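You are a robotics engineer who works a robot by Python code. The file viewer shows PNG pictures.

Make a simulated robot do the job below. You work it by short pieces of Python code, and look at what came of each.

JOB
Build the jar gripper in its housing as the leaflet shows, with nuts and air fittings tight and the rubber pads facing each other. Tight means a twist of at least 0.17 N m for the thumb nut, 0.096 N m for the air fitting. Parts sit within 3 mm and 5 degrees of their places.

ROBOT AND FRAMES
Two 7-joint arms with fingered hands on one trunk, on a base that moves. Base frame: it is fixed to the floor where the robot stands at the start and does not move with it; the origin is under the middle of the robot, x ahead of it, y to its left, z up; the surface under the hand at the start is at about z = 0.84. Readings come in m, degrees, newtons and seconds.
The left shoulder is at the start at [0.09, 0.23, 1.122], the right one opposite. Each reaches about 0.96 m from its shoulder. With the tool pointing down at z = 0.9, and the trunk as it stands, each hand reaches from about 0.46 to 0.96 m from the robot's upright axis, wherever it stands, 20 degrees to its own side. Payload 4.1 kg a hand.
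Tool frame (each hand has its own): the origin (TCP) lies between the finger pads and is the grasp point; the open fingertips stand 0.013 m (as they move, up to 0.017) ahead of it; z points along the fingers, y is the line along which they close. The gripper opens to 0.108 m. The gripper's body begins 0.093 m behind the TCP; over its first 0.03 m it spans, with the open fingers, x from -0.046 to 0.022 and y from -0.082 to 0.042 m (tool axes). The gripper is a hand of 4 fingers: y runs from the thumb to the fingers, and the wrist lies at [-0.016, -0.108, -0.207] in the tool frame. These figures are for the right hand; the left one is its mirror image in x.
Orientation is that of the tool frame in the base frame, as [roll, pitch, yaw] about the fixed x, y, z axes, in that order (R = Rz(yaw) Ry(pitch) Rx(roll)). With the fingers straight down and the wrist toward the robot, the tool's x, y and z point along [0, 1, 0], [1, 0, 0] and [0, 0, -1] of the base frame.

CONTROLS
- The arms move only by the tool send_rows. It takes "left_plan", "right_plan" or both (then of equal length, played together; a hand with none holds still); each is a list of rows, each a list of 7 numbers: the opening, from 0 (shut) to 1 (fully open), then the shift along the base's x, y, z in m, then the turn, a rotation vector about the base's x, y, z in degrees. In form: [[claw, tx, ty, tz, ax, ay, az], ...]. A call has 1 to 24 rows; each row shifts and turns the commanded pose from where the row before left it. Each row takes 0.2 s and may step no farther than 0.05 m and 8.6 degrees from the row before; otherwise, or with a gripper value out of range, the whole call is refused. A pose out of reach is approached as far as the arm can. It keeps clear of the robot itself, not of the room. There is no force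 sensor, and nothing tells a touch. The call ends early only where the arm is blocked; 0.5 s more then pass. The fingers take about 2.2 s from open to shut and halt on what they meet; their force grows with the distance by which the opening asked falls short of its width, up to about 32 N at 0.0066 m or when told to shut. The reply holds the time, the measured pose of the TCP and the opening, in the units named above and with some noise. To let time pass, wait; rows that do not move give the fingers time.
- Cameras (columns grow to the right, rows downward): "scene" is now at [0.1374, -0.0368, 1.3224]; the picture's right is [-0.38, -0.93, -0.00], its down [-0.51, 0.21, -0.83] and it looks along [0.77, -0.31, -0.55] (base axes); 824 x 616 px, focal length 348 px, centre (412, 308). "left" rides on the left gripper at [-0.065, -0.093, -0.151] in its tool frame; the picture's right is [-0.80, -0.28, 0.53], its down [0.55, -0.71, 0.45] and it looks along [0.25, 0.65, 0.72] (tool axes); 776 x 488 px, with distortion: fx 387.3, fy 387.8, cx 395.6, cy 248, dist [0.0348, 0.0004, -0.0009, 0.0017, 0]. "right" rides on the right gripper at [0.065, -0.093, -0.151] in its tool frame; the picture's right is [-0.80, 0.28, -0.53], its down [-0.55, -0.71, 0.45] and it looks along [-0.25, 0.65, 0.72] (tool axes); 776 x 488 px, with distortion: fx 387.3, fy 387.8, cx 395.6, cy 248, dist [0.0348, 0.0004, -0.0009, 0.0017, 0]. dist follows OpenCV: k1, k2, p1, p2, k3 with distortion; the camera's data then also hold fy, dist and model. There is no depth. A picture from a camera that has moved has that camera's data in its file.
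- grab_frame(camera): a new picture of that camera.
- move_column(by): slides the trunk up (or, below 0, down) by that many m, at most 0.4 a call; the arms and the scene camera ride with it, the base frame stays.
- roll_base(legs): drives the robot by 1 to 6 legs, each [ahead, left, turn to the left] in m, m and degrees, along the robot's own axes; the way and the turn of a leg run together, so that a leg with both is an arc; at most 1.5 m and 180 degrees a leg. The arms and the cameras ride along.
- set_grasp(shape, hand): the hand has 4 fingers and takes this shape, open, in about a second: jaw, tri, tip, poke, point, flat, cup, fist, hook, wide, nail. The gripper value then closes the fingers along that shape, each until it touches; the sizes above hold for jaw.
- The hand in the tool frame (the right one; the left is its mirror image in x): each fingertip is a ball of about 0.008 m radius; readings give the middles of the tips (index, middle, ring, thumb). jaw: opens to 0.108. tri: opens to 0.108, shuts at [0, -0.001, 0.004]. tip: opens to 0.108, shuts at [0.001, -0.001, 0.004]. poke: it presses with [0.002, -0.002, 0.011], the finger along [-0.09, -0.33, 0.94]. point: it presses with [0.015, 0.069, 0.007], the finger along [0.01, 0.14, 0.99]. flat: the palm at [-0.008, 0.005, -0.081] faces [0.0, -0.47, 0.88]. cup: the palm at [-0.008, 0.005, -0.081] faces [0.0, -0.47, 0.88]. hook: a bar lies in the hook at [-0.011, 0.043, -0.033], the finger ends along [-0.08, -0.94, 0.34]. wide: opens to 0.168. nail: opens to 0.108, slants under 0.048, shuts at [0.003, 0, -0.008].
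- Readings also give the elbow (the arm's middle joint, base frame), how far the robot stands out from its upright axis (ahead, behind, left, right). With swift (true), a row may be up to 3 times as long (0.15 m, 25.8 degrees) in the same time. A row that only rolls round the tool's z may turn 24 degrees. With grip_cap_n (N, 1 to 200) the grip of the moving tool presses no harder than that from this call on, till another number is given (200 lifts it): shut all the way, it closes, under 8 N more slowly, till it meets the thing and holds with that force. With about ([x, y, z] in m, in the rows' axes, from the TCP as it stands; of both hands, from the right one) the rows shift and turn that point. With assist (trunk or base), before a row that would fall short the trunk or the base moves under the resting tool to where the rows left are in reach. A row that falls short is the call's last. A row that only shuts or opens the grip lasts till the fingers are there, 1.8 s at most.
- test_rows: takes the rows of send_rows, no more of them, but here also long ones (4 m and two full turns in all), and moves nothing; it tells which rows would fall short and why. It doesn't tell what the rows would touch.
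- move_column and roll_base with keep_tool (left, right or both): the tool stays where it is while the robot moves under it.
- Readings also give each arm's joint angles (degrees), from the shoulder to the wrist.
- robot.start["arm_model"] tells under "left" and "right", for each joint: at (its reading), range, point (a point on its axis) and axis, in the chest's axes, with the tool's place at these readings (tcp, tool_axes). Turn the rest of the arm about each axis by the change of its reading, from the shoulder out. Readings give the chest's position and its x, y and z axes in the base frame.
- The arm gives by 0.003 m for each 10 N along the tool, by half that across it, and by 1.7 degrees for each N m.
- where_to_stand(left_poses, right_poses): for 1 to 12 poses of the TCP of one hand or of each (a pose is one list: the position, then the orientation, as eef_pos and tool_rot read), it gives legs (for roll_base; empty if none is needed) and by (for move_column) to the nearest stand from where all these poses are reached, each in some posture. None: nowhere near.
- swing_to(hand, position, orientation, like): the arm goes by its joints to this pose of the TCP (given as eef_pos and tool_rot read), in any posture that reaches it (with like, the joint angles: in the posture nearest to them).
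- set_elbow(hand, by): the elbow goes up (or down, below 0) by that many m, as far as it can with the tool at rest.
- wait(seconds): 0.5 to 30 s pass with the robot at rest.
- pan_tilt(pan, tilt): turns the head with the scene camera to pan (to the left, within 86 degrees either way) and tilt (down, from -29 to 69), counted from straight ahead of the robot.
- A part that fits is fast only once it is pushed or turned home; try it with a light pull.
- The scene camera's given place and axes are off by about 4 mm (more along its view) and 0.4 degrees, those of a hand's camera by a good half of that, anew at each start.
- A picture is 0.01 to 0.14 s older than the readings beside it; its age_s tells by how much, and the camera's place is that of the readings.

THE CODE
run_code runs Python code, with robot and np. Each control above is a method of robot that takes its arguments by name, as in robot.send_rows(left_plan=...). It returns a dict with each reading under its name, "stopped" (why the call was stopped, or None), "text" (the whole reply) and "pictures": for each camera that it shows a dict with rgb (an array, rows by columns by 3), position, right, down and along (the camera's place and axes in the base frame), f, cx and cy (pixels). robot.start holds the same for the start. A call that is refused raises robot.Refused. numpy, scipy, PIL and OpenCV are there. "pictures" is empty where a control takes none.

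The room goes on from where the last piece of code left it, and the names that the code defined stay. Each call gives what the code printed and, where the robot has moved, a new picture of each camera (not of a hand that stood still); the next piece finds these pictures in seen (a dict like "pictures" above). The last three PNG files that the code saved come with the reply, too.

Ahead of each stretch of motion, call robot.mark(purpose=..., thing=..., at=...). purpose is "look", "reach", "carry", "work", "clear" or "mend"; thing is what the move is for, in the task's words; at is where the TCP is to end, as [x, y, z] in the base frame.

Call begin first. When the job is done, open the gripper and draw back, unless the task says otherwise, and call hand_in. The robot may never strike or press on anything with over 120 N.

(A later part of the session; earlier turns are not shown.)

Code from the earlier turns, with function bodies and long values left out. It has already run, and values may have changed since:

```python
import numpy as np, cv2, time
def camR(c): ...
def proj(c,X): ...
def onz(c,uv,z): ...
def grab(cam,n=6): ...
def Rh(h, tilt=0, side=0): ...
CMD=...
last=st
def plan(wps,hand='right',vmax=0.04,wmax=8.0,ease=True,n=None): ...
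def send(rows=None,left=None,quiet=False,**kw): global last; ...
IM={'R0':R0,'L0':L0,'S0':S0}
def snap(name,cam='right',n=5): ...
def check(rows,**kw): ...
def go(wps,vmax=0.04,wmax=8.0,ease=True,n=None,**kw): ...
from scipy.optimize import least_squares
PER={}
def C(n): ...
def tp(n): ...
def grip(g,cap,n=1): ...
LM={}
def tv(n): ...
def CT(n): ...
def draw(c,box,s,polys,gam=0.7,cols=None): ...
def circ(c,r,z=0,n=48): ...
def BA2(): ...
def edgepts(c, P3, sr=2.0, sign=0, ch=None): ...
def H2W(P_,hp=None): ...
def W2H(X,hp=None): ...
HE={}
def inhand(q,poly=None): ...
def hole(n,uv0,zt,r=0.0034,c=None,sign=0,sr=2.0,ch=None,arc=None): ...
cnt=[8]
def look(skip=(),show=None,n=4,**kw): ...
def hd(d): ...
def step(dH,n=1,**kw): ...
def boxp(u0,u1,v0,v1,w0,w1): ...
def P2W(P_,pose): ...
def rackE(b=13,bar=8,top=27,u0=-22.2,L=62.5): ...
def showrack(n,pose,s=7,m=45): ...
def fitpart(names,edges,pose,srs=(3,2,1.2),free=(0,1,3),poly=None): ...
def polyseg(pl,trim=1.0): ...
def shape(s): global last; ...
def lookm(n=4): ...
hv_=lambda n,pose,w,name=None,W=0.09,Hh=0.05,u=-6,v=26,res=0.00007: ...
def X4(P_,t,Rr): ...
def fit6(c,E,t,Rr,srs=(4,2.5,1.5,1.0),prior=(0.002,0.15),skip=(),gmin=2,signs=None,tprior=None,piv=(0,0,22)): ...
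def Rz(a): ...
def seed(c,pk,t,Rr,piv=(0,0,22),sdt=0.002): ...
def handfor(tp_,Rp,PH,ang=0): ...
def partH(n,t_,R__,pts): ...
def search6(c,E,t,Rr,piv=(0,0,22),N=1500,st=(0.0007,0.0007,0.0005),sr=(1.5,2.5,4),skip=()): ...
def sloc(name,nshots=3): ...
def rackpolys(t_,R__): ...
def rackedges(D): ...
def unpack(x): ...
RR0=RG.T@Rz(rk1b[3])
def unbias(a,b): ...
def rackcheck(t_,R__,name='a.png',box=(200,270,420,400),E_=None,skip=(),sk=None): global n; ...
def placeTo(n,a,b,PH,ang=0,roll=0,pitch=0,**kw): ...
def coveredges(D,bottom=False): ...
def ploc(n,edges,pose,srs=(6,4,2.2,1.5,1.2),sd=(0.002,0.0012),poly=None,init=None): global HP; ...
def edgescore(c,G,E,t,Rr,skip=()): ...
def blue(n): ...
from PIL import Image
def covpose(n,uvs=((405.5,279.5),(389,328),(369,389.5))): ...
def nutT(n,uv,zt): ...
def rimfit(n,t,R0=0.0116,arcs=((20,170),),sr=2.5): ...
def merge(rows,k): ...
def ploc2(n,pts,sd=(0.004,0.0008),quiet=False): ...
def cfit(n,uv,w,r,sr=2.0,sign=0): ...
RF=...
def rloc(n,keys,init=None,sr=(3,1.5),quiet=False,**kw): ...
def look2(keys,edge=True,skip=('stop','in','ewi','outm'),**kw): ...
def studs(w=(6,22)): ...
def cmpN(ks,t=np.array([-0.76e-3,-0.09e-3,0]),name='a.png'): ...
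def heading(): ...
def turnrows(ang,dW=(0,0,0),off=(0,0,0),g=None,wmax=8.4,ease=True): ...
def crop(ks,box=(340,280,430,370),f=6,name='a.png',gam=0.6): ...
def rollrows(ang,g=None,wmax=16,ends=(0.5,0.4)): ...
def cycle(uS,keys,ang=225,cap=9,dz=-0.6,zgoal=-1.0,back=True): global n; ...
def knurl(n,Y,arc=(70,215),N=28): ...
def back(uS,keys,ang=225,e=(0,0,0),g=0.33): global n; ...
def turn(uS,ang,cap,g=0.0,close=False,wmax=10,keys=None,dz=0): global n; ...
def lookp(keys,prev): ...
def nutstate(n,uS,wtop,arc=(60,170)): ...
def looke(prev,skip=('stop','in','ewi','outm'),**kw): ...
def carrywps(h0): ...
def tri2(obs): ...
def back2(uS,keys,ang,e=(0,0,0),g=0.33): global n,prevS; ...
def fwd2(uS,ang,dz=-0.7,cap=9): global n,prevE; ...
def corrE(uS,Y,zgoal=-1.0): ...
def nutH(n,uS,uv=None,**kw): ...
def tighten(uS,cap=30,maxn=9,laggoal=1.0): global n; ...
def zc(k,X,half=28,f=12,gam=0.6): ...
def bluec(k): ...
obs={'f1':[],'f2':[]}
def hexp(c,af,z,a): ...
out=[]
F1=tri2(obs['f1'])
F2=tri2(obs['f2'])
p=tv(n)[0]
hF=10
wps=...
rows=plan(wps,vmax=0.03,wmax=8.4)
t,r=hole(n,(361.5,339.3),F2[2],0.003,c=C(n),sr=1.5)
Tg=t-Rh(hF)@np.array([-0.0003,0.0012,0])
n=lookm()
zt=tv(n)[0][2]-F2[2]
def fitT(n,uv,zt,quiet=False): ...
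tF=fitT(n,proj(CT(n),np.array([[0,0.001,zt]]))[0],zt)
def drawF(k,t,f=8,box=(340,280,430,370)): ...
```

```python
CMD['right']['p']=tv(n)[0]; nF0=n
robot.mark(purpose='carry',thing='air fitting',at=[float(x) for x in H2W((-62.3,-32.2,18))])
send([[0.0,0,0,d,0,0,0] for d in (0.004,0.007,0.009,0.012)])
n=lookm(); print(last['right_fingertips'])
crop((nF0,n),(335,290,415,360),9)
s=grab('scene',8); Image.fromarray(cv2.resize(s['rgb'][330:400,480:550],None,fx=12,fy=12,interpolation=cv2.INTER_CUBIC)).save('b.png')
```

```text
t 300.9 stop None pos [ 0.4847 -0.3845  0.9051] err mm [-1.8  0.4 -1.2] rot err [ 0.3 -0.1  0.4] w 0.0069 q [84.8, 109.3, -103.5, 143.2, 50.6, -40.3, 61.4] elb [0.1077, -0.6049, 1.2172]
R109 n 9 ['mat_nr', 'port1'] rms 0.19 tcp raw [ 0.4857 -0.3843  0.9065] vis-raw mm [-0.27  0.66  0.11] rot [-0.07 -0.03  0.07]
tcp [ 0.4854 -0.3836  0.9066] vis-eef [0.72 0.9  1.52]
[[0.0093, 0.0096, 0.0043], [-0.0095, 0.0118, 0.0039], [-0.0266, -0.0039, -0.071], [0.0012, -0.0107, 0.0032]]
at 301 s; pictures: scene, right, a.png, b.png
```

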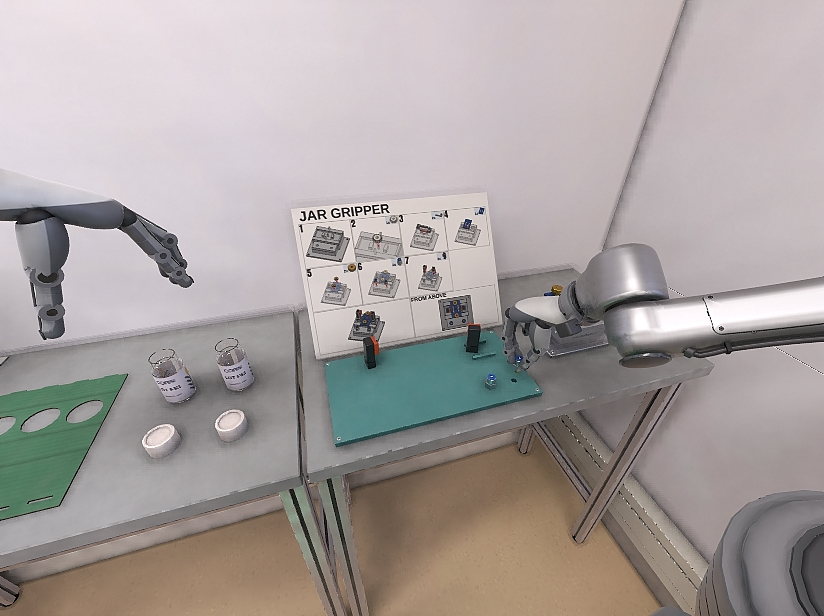

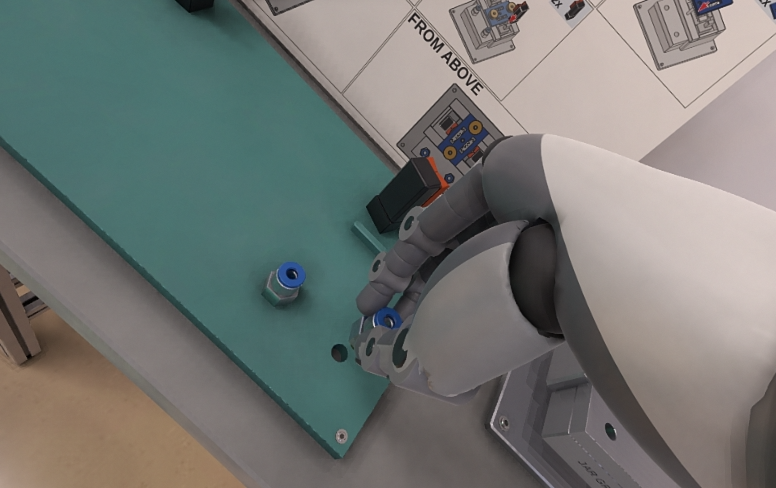

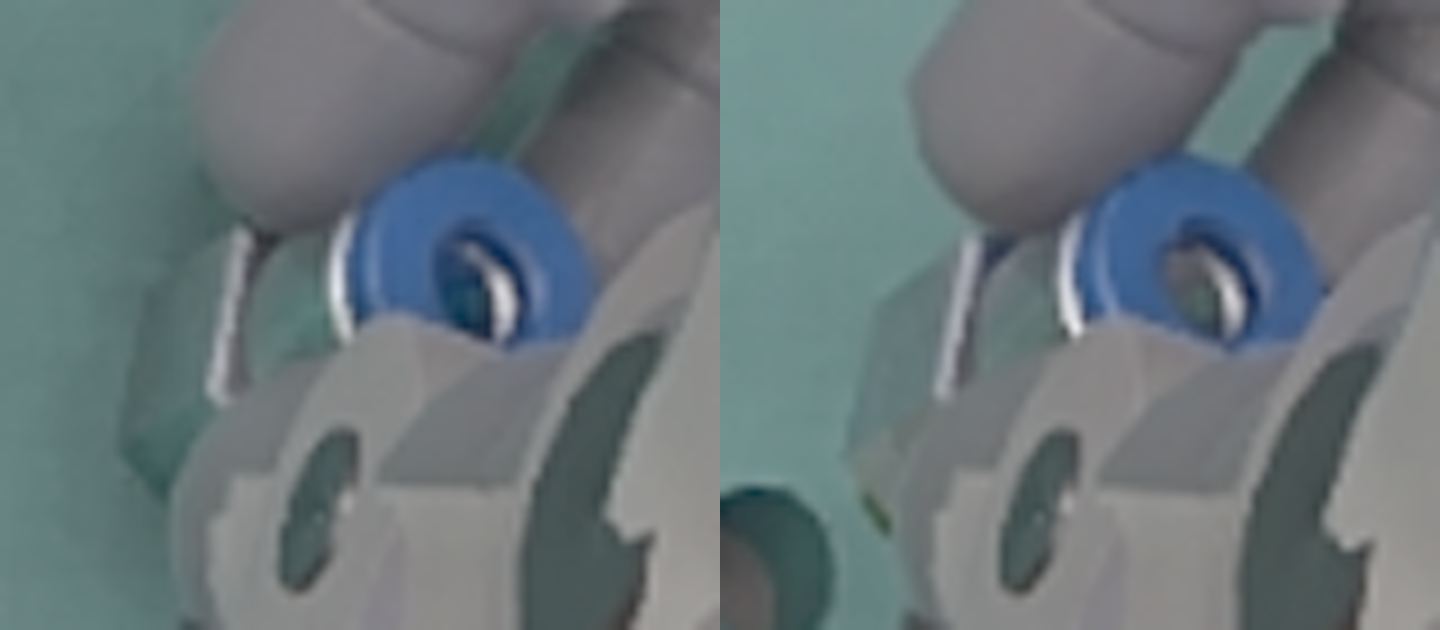

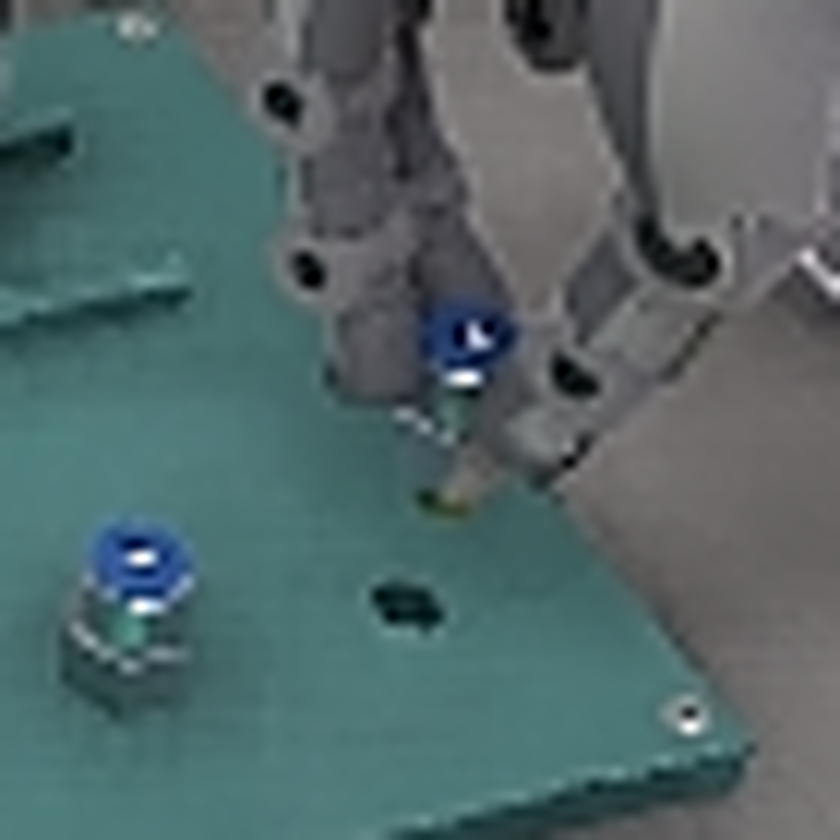

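```python
def fitring(k,t0,zt):
    c=CT(k); im=c['rgb'].astype(np.float32); cb=dict(c,rgb=np.dstack([np.clip(2.5*(im[...,2]-0.9*im[...,0]),0,255).astype(np.uint8)]*3))
    t=np.array([t0[0],t0[1],zt]); th=np.radians(np.arange(75,200,4.0))
    for sr in (2.5,1.5):
        P_=np.c_[t[0]+0.007*np.cos(th),t[1]+0.007*np.sin(th),np.full(len(th),zt)]; E,_,g=edgepts(cb,P_,sr); Y=onz(c,E,zt)
        s=least_squares(lambda x:(np.linalg.norm(Y[:,:2]-x,axis=1)-RR0)*1e4,t[:2],loss='soft_l1',x_scale=1e-3); t[:2]=s.x
    return t
c=C('R108'); im=c['rgb'].astype(np.float32); cb=dict(c,rgb=np.dstack([np.clip(2.5*(im[...,2]-0.9*im[...,1]),0,255).astype(np.uint8)]*3))
tb,rb=hole('R108',(313.5,245.3),F1[2],0.003,c=cb,sr=1.5); print(tb,rb)
Image.fromarray(draw(c,(270,220,340,290),12,[circ(tb,0.007,F1[2],48),circ(tb,rb,F1[2],48),circ(tb,0.0073,F1[2]-0.0025,48),circ(tb,0.0092,F1[2]-0.0125,48),circ(tb,0.0092,F1[2]-0.0235,48)])).save('b.png')
RR0=0.007
for k in (nF0,n): print(k,(fitring(k,tF,zt)*1e3).round(2))
th_,rh_=hole(n,(339,353),0.851,0.005,c=C(n),sr=2); print('mat hole',th_,rh_,'in R108 tool',((np.r_[th_[:2],F2[2]]-tv(nF0)[0])@tv(nF0)[1]*1e3).round(2))
tF=fitring(n,tF,zt); Image.fromarray(drawF(n,tF,10)).save('a.png')
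PR=np.array([-62.3,-32.2]); PL=np.array([-62.3,32.4])
CMD['right']['p']=tv(n)[0]
def carryF(P,h0,w=29):
    Tn=H2W((P[0],P[1],w))-Rh(h0)@tF; p=CMD['right']['p']; h=heading()
    return [(p+[0.002,-0.02,0.03],Rh(h+8),None),(Tn+[-0.015,0.06,0.03],Rh(h0-25),None),(Tn+[0,0.003,0.012],Rh(h0),None),(Tn,Rh(h0),None)]
for h0 in (105,115,125):
    rows=plan(carryF(PR,h0),vmax=0.03,wmax=8.4); mr=merge(rows,2)
    for he in (-170,-185):
        print(h0,he,len(rows),robot.test_rows(right_plan=mr+[[0.1,0,0,-0.015,0,0,0]]+[[0.1,0,0,0,0,0,(he-h0)/10]]*10)['text'].split('\n')[0][:200])
```

```text
[ 0.4916 -0.3351  0.8759] 0.002966268589086646
R108 [ 0.37  0.7  -1.61]
R109 [-0.01  0.88 -1.61]
mat hole [ 0.4871 -0.3847  0.851 ] 0.005228786182950977 in R108 tool [ 0.11  0.64 -1.6 ]
105 -170 14 every row is in reach
105 -185 14 right hand would fall short: row 18 (row 18: joint 3, 7 at its end (1 is at the shoulder); short by 0.003 m and 4.0 degrees; another posture of the arm reaches the last pose; with assist the robot loo
115 -170 15 every row is in reach
115 -185 15 right hand would fall short: row 19 (row 19: joint 3, 7 at its end (1 is at the shoulder); short by 0.002 m and 4.0 degrees; another posture of the arm reaches the last pose; with assist the robot loo
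125 -170 16 every row is in reach
125 -185 16 right hand would fall short: row 19 (row 19: joint 3, 7 at its end (1 is at the shoulder); short by 0.002 m and 4.0 degrees; another posture of the arm reaches the last pose; with assist the robot loo
at 301 s; pictures: scene, b.png, a.png
```

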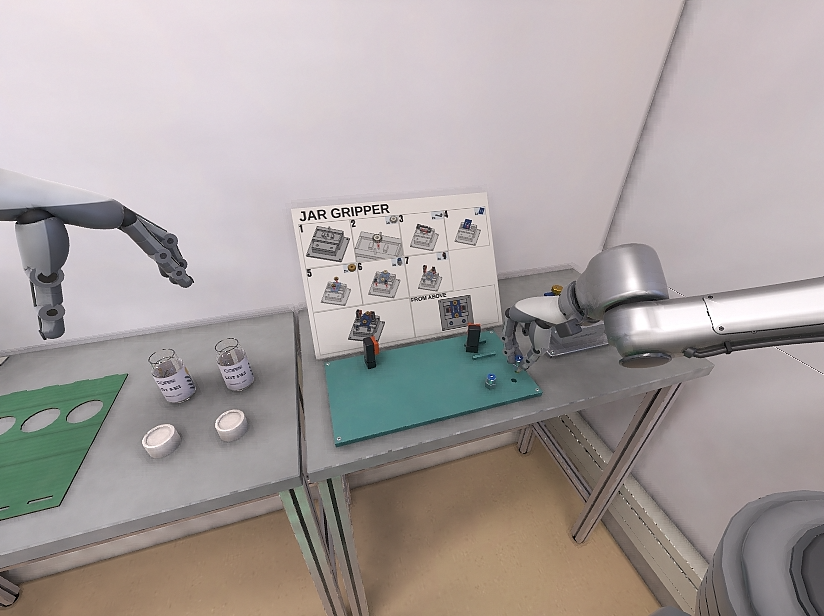

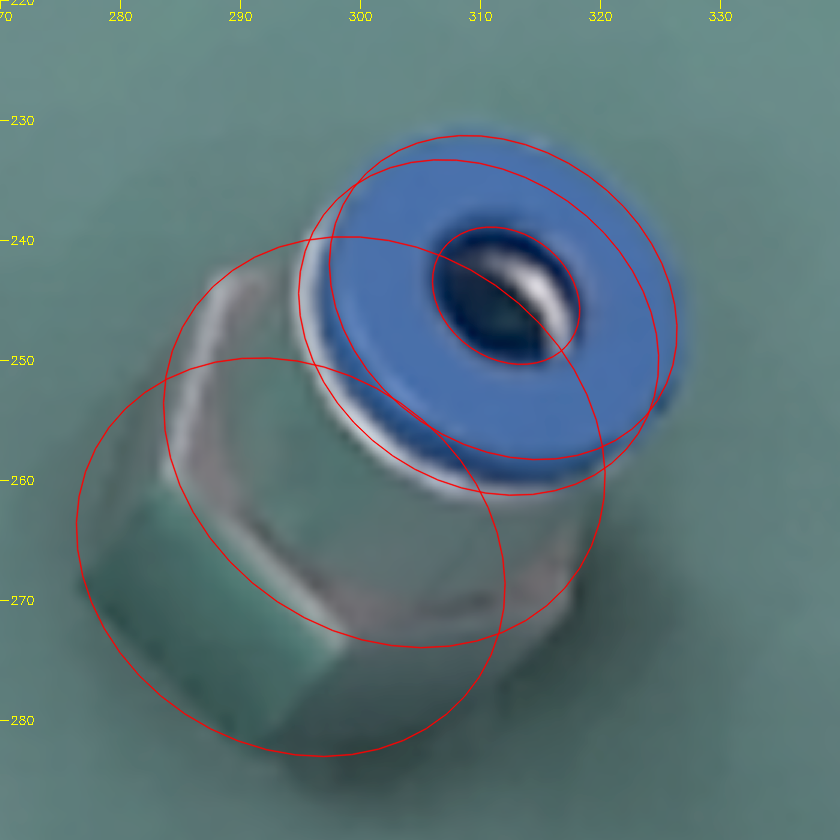

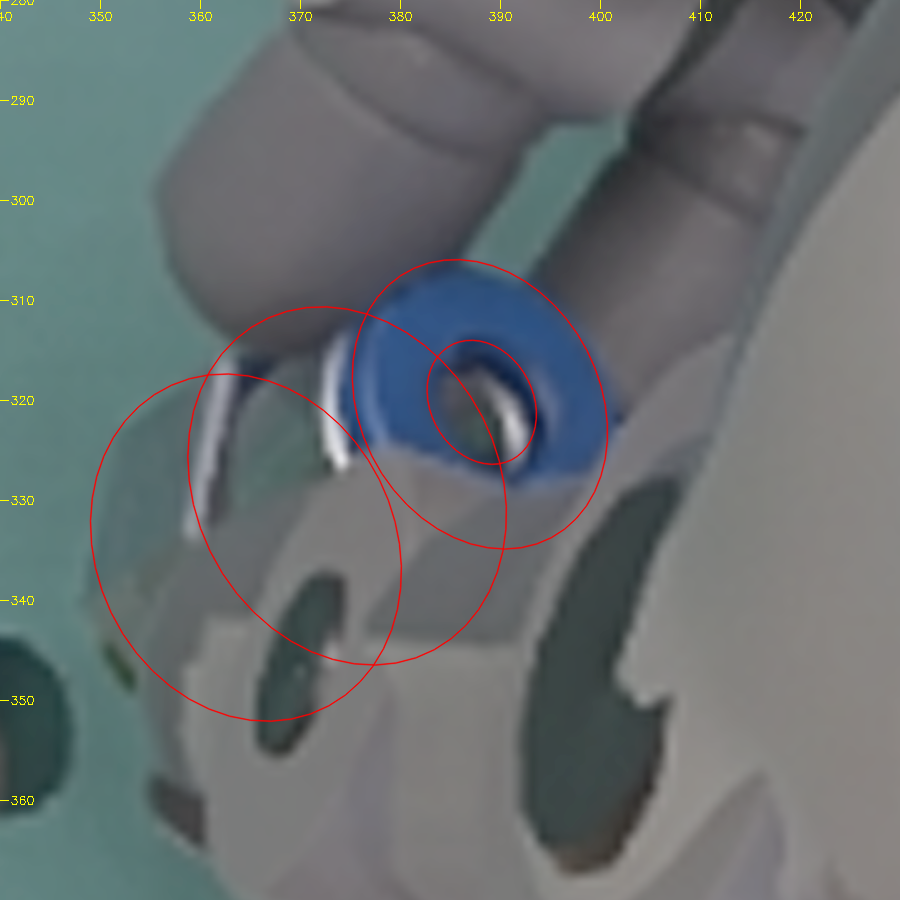

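```python
for nm,ob in (('blkNR',[('R84',(208.6,327.7)),('R98',(427,469)),('R88',(325.8,228.8))]),('blkNL',[('R84',(359.3,254.3)),('R98',(217,412.5)),('R53',(216.5,191))])):
    X=tri2([(k,np.array(q)) for k,q in ob]); print(nm,W2H(X).round(2),[(proj(C(k),X[None])[0]-q).round(1).tolist() for k,q in ob])
for nm,ob,w,r in (('pR',[('R84',(261,335)),('R98',(397.5,424.5)),('R88',(337,266.5)),('R53',(137,323))],-10,5.1),('pL',[('R84',(350.5,285.5)),('R98',(277.5,386.5)),('R106',(360,440)),('R53',(220.5,227))],-10,5.1),
                  ('scNR',[('R84',(153,366.3)),('R88',(279.7,239.3)),('R58',(23,397.3))],-51,1.75),('scFL',[('R98',(252.7,219.7)),('R106',(103.3,365)),('R60',(192.7,339))],-51,1.75),('scNL',[('R98',(152,425)),('R49',(106,464)),('R109',(504.5,423.5))],-51,1.75)):
    o=[(k,cfit(k,q,w,r,sr=1.5)[0]) for k,q in ob]; X=tri2(o); print(nm,W2H(X).round(2),[(proj(C(k),X[None])[0]-q).round(1).tolist() for k,q in o],[round(cfit(k,q,W2H(X)[2],r,sr=1.5)[2],2) for k,q in o])
h0=120
rows=plan(carryF(PR,h0,w=36),vmax=0.03,wmax=8.4)
if check(rows): send(rows)
cnt[0]+=1; n='R%d'%cnt[0]; snap(n,n=5)
Image.fromarray(cv2.resize(IM[n]['rgb'][250:488,200:480],None,fx=4,fy=4,interpolation=cv2.INTER_CUBIC)).save('a.png')
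```

```text
blkNR [-77.78 -52.03  -9.83] [[0.0, 0.4], [0.6, 0.7], [0.3, 0.5]]
blkNL [-77.75  51.87 -10.57] [[0.1, 0.7], [-0.0, 0.0], [-0.5, -0.7]]
pR [-62.27 -32.21 -10.22] [[-0.0, 0.2], [0.6, 0.9], [0.2, 0.6], [0.2, -0.0]] [np.float64(5.25), np.float64(5.04), np.float64(5.21), np.float64(5.29)]
pL [-62.23  32.1  -10.29] [[0.3, 0.4], [-0.2, 0.4], [0.6, 0.4], [0.3, 0.3]] [np.float64(5.21), np.float64(5.01), np.float64(5.04), np.float64(5.23)]
scNR [-81.2  -71.69 -55.21] [[-0.6, 0.4], [0.4, 0.0], [0.5, -0.1]] [np.float64(1.75), np.float64(1.74), np.float64(1.79)]
scFL [ 46.12  71.05 -55.82] [[0.1, -0.0], [-0.3, 0.1], [0.1, 0.2]] [np.float64(1.75), np.float64(1.75), np.float64(1.78)]
scNL [-81.01  70.86 -54.89] [[-0.2, 0.2], [0.3, 0.1], [-0.0, -0.1]] [np.float64(1.78), np.float64(1.77), np.float64(1.8)]
t 304.6 stop None pos [ 0.5357 -0.6126  0.9408] err mm [ 0.4 -0.3 -0.1] rot err [0.3 0.3 0.3] w 0.007 q [85.9, 79.6, -93.7, 52.7, 138.8, -110.3, -127.4] elb [0.2948, -0.5489, 1.1947]
at 305 s; pictures: scene, right, a.png
```

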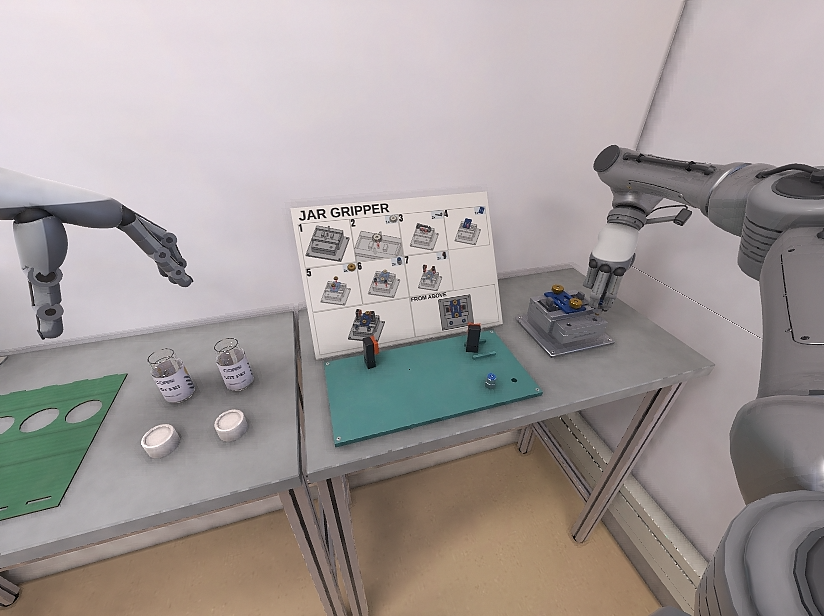

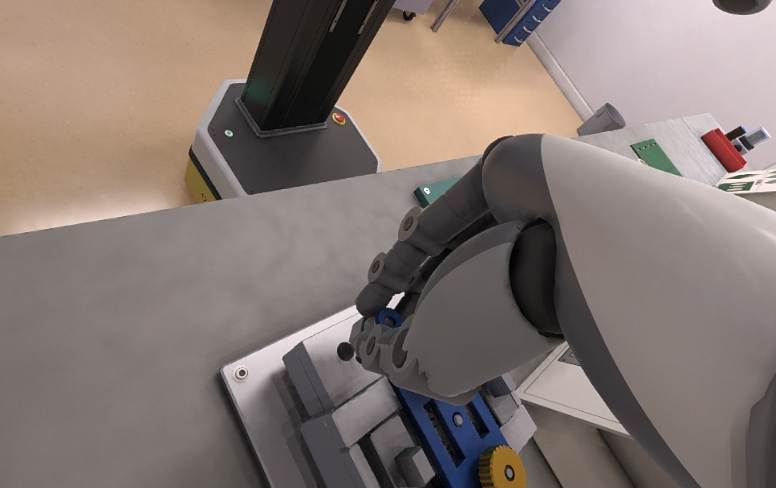

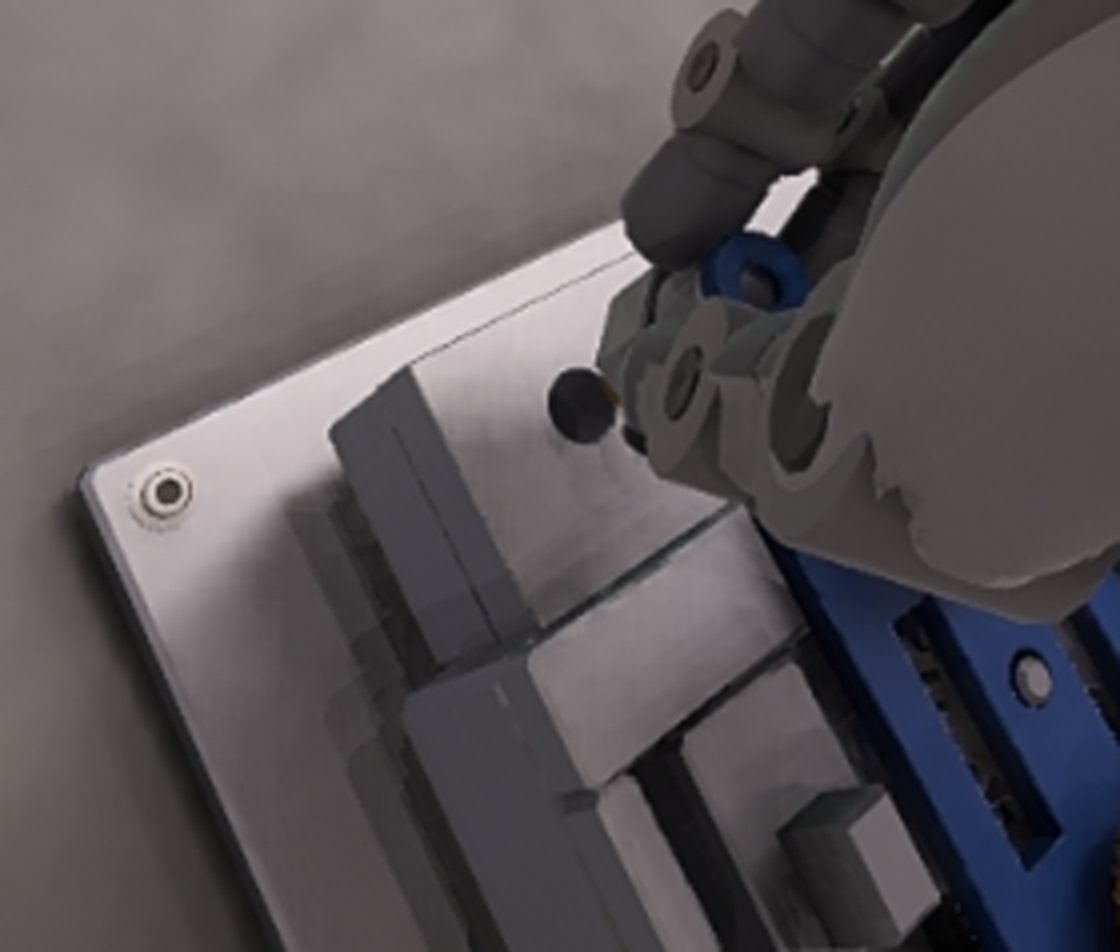

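```python
RF['pR']=((-62.25,-32.2,-10.25),5.2); RF['pL']=((-62.25,32.15,-10.25),5.15); RF['scNR']=((-81.2,-71.5,-55.3),1.75); RF['scFL']=((46.1,71.05,-55.6),1.75); RF['scNL']=((-81.0,70.9,-55.1),1.77)
PR=np.array([-62.25,-32.2]); PL=np.array([-62.25,32.15])
rloc(n,('pR','scNR','ax','sf'),init={'pR':(345.5,351.3),'scNR':(241.8,372.8),'ax':(458,419.5),'sf':(509.5,472)})
tF=fitring(n,tF,zt); p,Rv=tv(n); print(tF*1e3,W2H(p+Rv@tF),W2H(p+Rv@(tF+[0,0,0.032])))
def hcirc(P,r,w): return H2W(np.array([[P[0]+r*np.cos(t),P[1]+r*np.sin(t),w] for t in np.linspace(0,6.3,30)]))
Image.fromarray(np.hstack([(255*(drawF(k,tF,7,(325,290,415,370))/255.)**0.8).astype(np.uint8) for k in ('R109',n)])).save('a.png')
crop(('R109',n),(325,290,415,370),8,name='b.png',gam=0.5)
```

```text
R110 res [[0.17, -0.03], [-0.01, -0.13], [-0.17, -0.03], [0.01, 0.16]] tcp(H) [-63.72 -32.19  34.69] vis-eef [-2.26  1.16  0.39] [0.   0.01 0.02]
[-0.0112  1.2514 -1.6077] [-64.4326 -31.1679  36.307 ] [-64.5535 -31.0545   4.3075]
at 305 s; pictures: a.png, b.png
```

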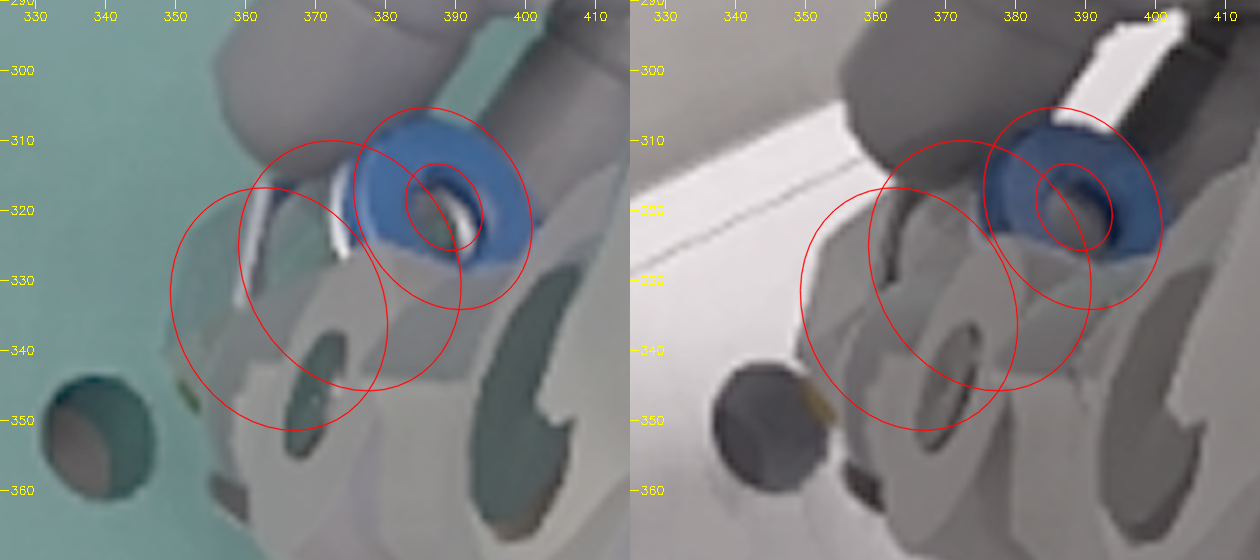

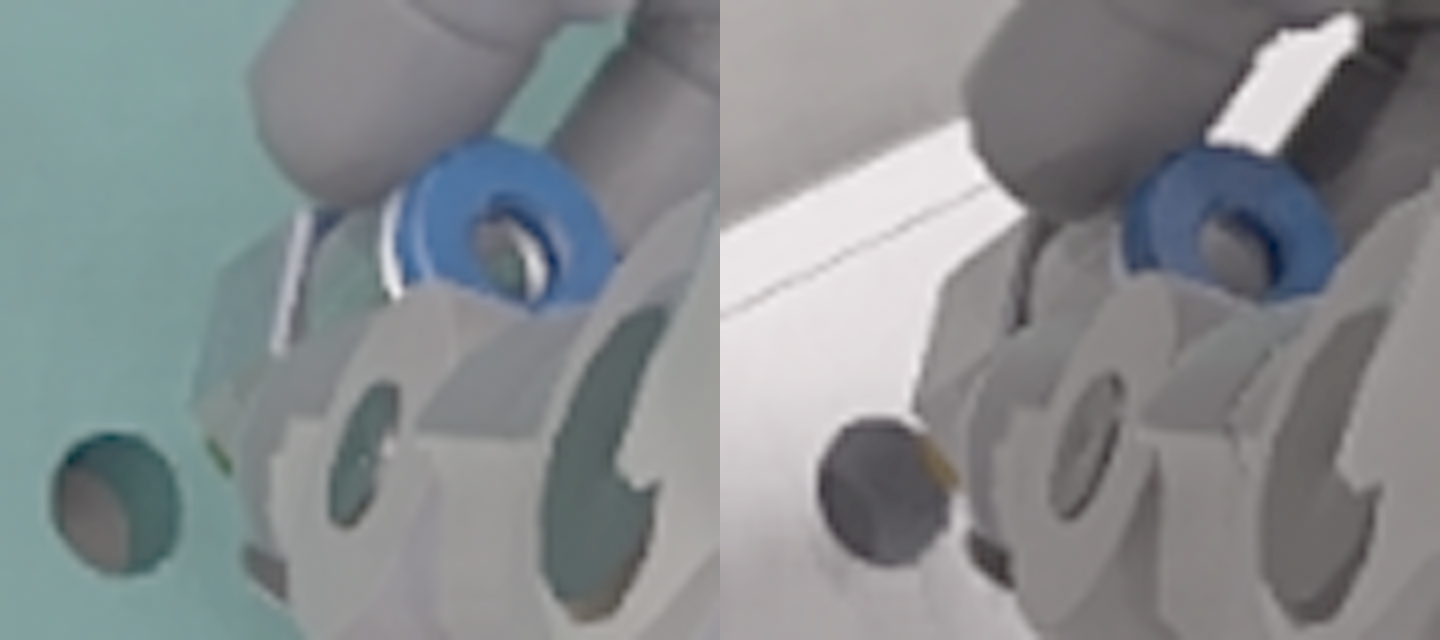

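```python
tF=onz(CT(n),(389.3,322.0),zt); print(tF*1e3,W2H(p+Rv@tF),W2H(p+Rv@(tF+[0,0,0.032])))
def drawF(k,t,f=8,box=(340,280,430,370)): return draw(CT(k),box,f,[circ(t,0.007,t[2],48),circ(t,0.003,t[2],48),circ(t,0.0092,t[2]+0.0235,48),circ(t,0.00485,t[2]+0.0315,48)])
Image.fromarray(drawF(n,tF,12,(325,295,415,370))).save('a.png')
```

```text
[-0.8664  0.3414 -1.6077] [-63.2085 -31.4147  36.3015] [-63.3294 -31.3013   4.302 ]
at 305 s; pictures: a.png
```

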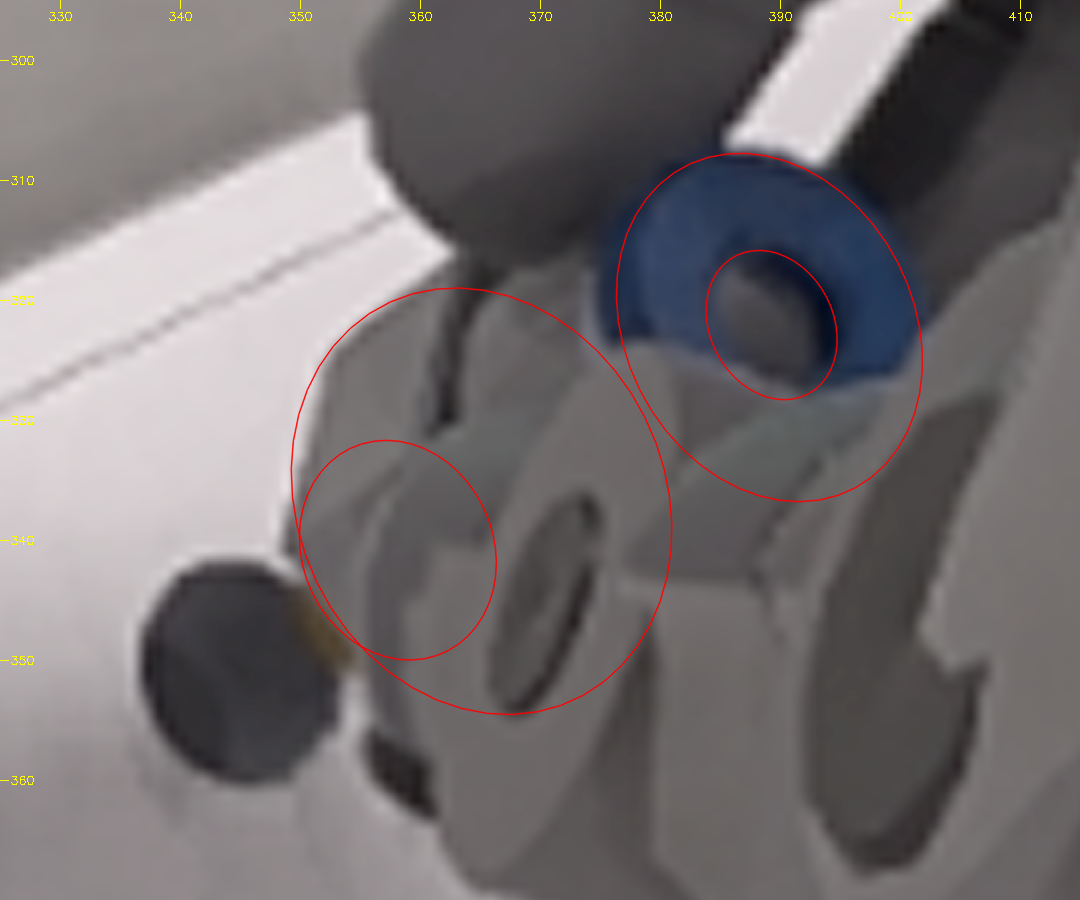

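```python
tS=np.array([-0.4,0.2,31.0])*1e-3
X=W2H(p+Rv@tS); print(X); CMD['right']['p']=p
e=PR-X[:2]
send([[0.0,*map(float,hd((e[0]*0.6,e[1]*0.6,-5))),0,0,0],[0.0,*map(float,hd((e[0]*0.3,e[1]*0.3,-4))),0,0,0],[0.0,0,0,-0.002,0,0,0]])
KF=('scNR','ax','sf')
n=lookp(KF,n); p,Rv=tv(n); print(W2H(p),W2H(p+Rv@tS))
o=draw(C(n),(325,295,415,370),12,[hcirc(PR,5.2,-10.25)]+[p+circ(tF,r,tF[2]+d,48)@Rv.T for r,d in ((0.007,0),(0.003,0))]+[p+circ(tS,0.00485,tS[2],48)@Rv.T]); Image.fromarray(o).save('a.png')
```

```text
[-63.6301 -31.6845   3.694 ]
t 305.7 stop None pos [ 0.5379 -0.6156  0.9288] err mm [ 3.3 -3.6 -1.4] rot err [0.1 0.3 0.3] w 0.0069 q [84.5, 79.1, -93.5, 52.5, 138.5, -109.3, -128.1] elb [0.2999, -0.5497, 1.186]
drop sf 2.669796003398695
drop sf 2.6955634668975272
drop sf 2.680867411916356
[-60.781  -33.2474  20.5264] [-60.611  -32.807  -10.4732]
at 306 s; pictures: scene, right, a.png
```

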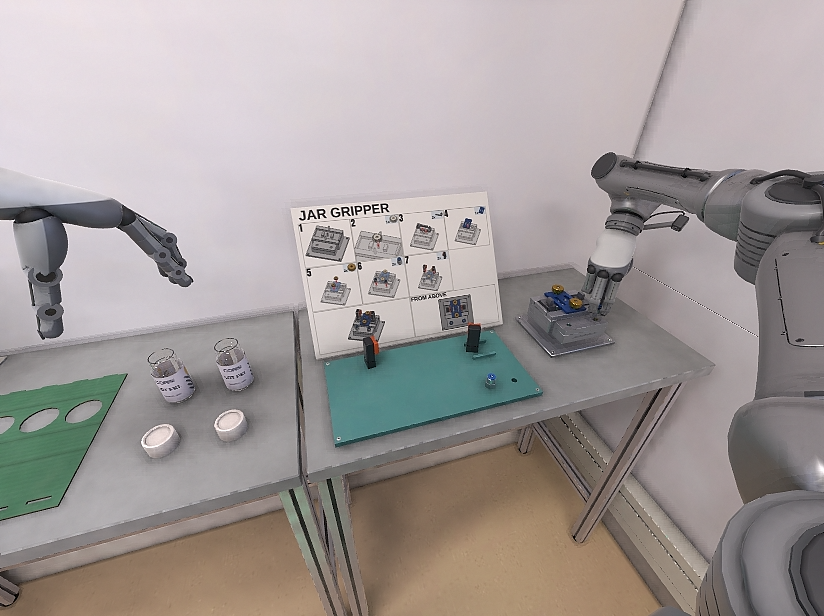

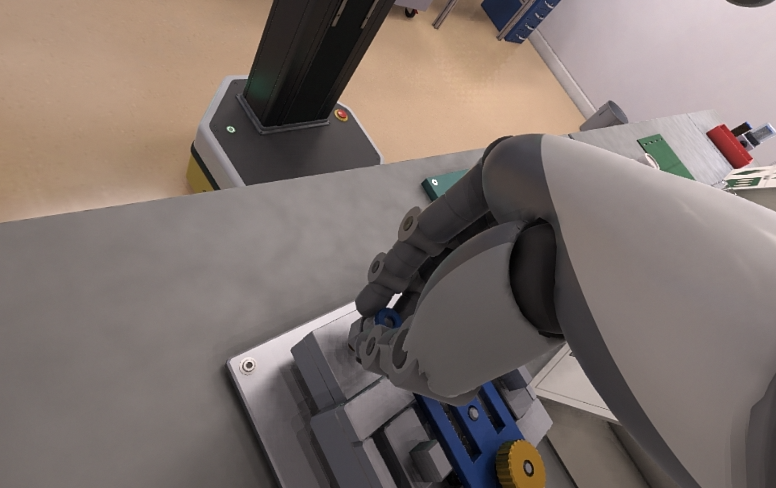

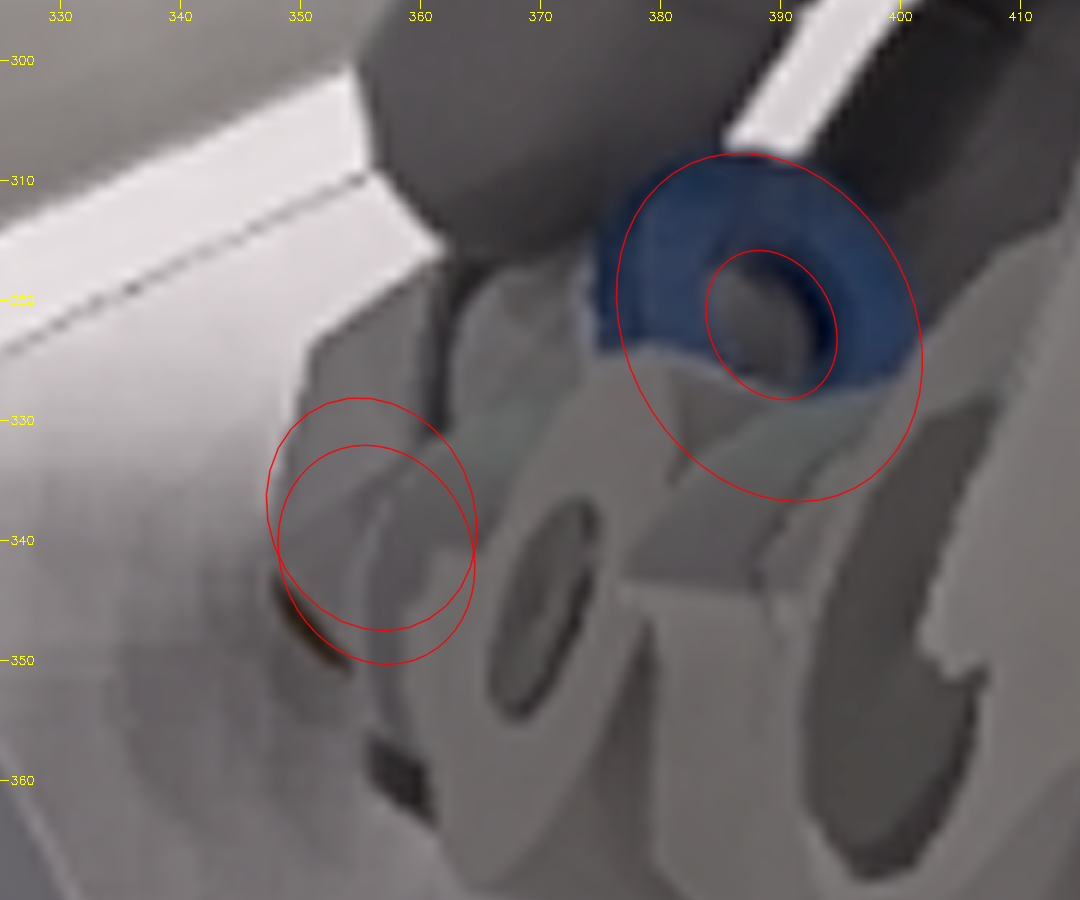

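```python
rloc(n,KF,init={'scNR':(249.2,365),'ax':(474,412.5),'sf':(528.5,467.7)}); p,Rv=tv(n); print(W2H(p),W2H(p+Rv@tS))
Image.fromarray(draw(C(n),(220,290,560,488),4,[hcirc(PR,5.2,-10.25)]+[hcirc(RF[k][0],RF[k][1],RF[k][0][2]) for k in KF]+[H2W(np.array([[-77.8,10,-10.25],[-77.8,-52,-10.25],[-40,-52,-10.25]]))]+[H2W(HE[k]) for k in ('outNR','endNR','ewoR')])).save('a.png')
crop(('R110',n),(335,295,415,365),9,name='b.png',gam=0.5)
```

```text
R111 res [[0.16, -0.44], [-0.24, 0.24], [0.08, 0.15]] tcp(H) [-62.7  -33.54  22.5 ] vis-eef [-3.56  2.72  0.2 ] [0.   0.02 0.04]
[-62.7026 -33.54    22.4979] [-62.5797 -33.086   -8.5017]
at 306 s; pictures: a.png, b.png
```

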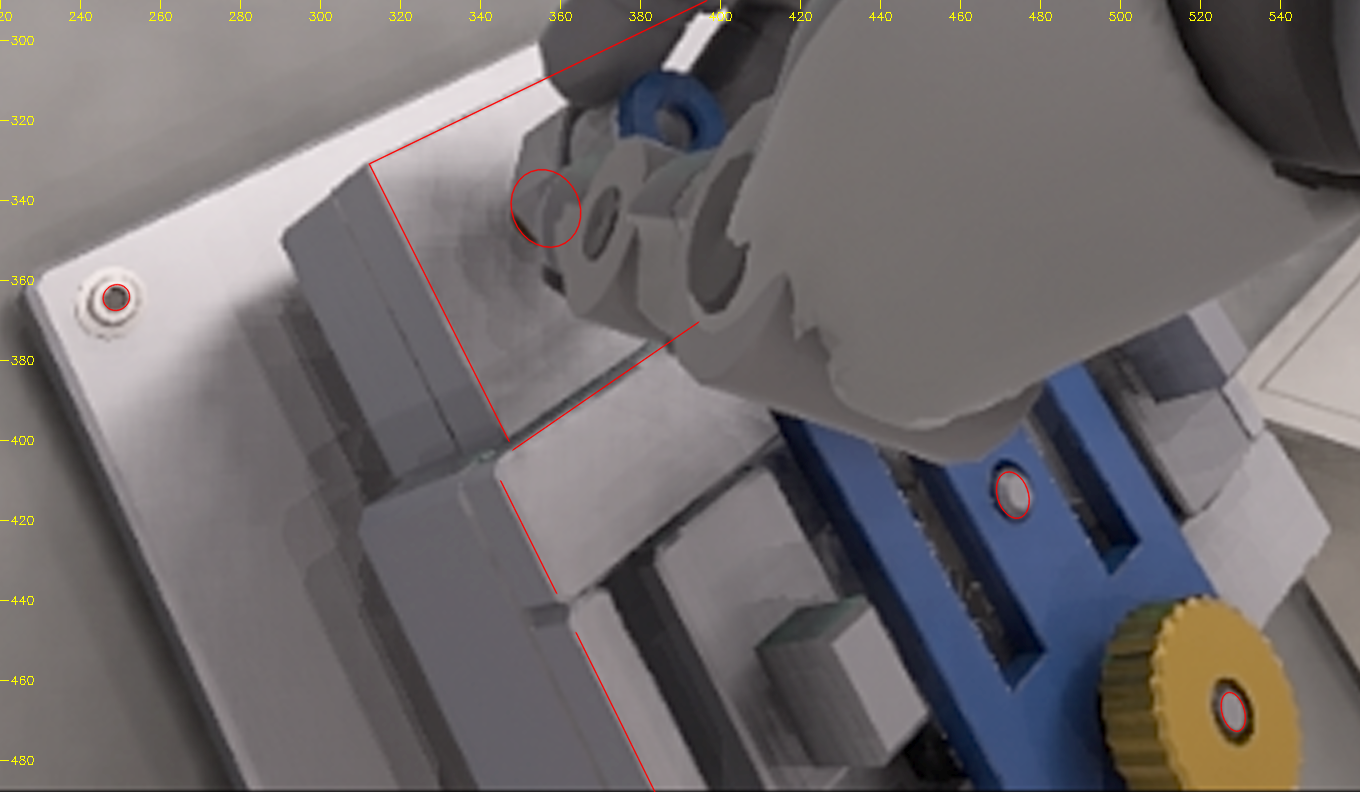

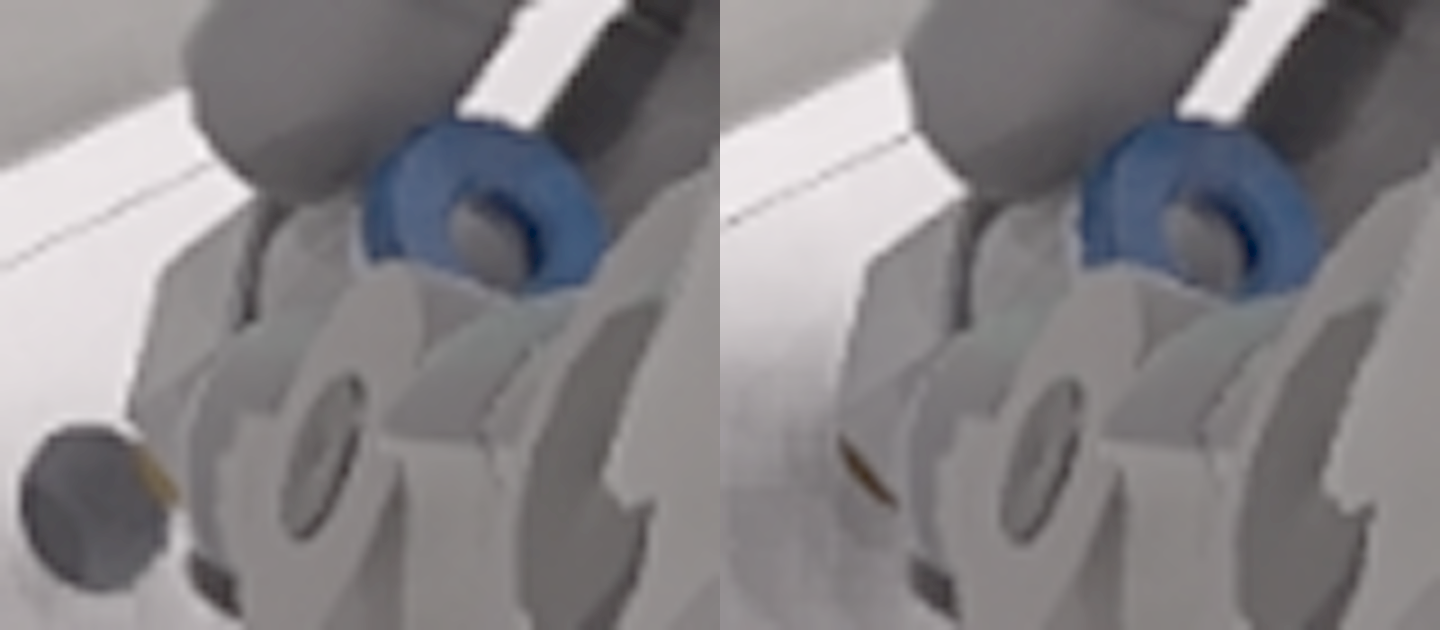

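```python
CMD['right']['p']=p
send([[0.0,*map(float,hd((0.4,1.0,0))),0,0,0],[0.0,0,0,-0.0013,0,0,0],[0.0,0,0,-0.0017,0,0,0]])
def lookq(keys,prev,quiet=True):
    """track the landmarks from the previous picture by template matching"""
    cnt[0]+=1; nme='R%d'%cnt[0]; snap(nme,n=5); init={}
    A=IM[prev]['rgb'].astype(np.float32); B=IM[nme]['rgb'].astype(np.float32)
    A=cv2.copyMakeBorder(A,50,50,50,50,cv2.BORDER_REPLICATE); B=cv2.copyMakeBorder(B,50,50,50,50,cv2.BORDER_REPLICATE); ks=[]
    base=C(nme); d=np.zeros(6); off=tv(prev)[0]-np.array(IM[prev]['state']['right_eef_pos']); d[:3]=camR(base).T@(np.array(last['right_eef_pos'])+off-tp(nme)[0]); PER[nme]=d
    for k in keys:
        X=H2W(RF[k][0])[None]; q=proj(C(prev),X)[0]; q1=proj(C(nme),X)[0]; a=np.round(q).astype(int)+50; b=np.round(q1).astype(int)+50; h=11 if RF[k][1]<4 else 15
        if not(6<q1[0]<770 and 6<q1[1]<482): continue
        m=cv2.matchTemplate(B[b[1]-h-12:b[1]+h+13,b[0]-h-12:b[0]+h+13],A[a[1]-h:a[1]+h+1,a[0]-h:a[0]+h+1],cv2.TM_CCOEFF_NORMED); _,mx,_,loc=cv2.minMaxLoc(m)
        if mx>0.7: init[k]=b+np.array(loc)-12-50+(q-np.round(q)); ks.append(k)
        else: print('lost',k,round(mx,2))
    rloc(nme,ks,init=init,sr=(1.5,1.3),quiet=quiet); return nme
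n=lookq(KF,n,False); p,Rv=tv(n); print(W2H(p),W2H(p+Rv@tS),last['right_fingertips'])
crop(('R110','R111',n),(335,295,415,365),6,name='b.png',gam=0.5)
```

```text
t 307.0 stop None pos [ 0.5374 -0.6143  0.9256] err mm [ 2.6 -2.4 -0.4] rot err [0.  0.4 0.3] w 0.006 q [84.3, 79.0, -93.3, 52.7, 138.5, -108.9, -127.9] elb [0.2989, -0.5483, 1.1872]
R112 res [[0.05, -0.21], [-0.18, 0.3], [0.12, -0.1]] tcp(H) [-62.24 -32.26  19.56] vis-eef [-2.48  2.66  0.46] [-0.    0.01  0.02]
[-62.2377 -32.2581  19.5628] [-62.1736 -31.8189 -11.4373] [[0.0096, 0.0095, 0.0038], [-0.009, 0.0123, 0.0045], [-0.0266, -0.0039, -0.071], [0.0012, -0.0107, 0.0032]]
at 307 s; pictures: scene, b.png
```

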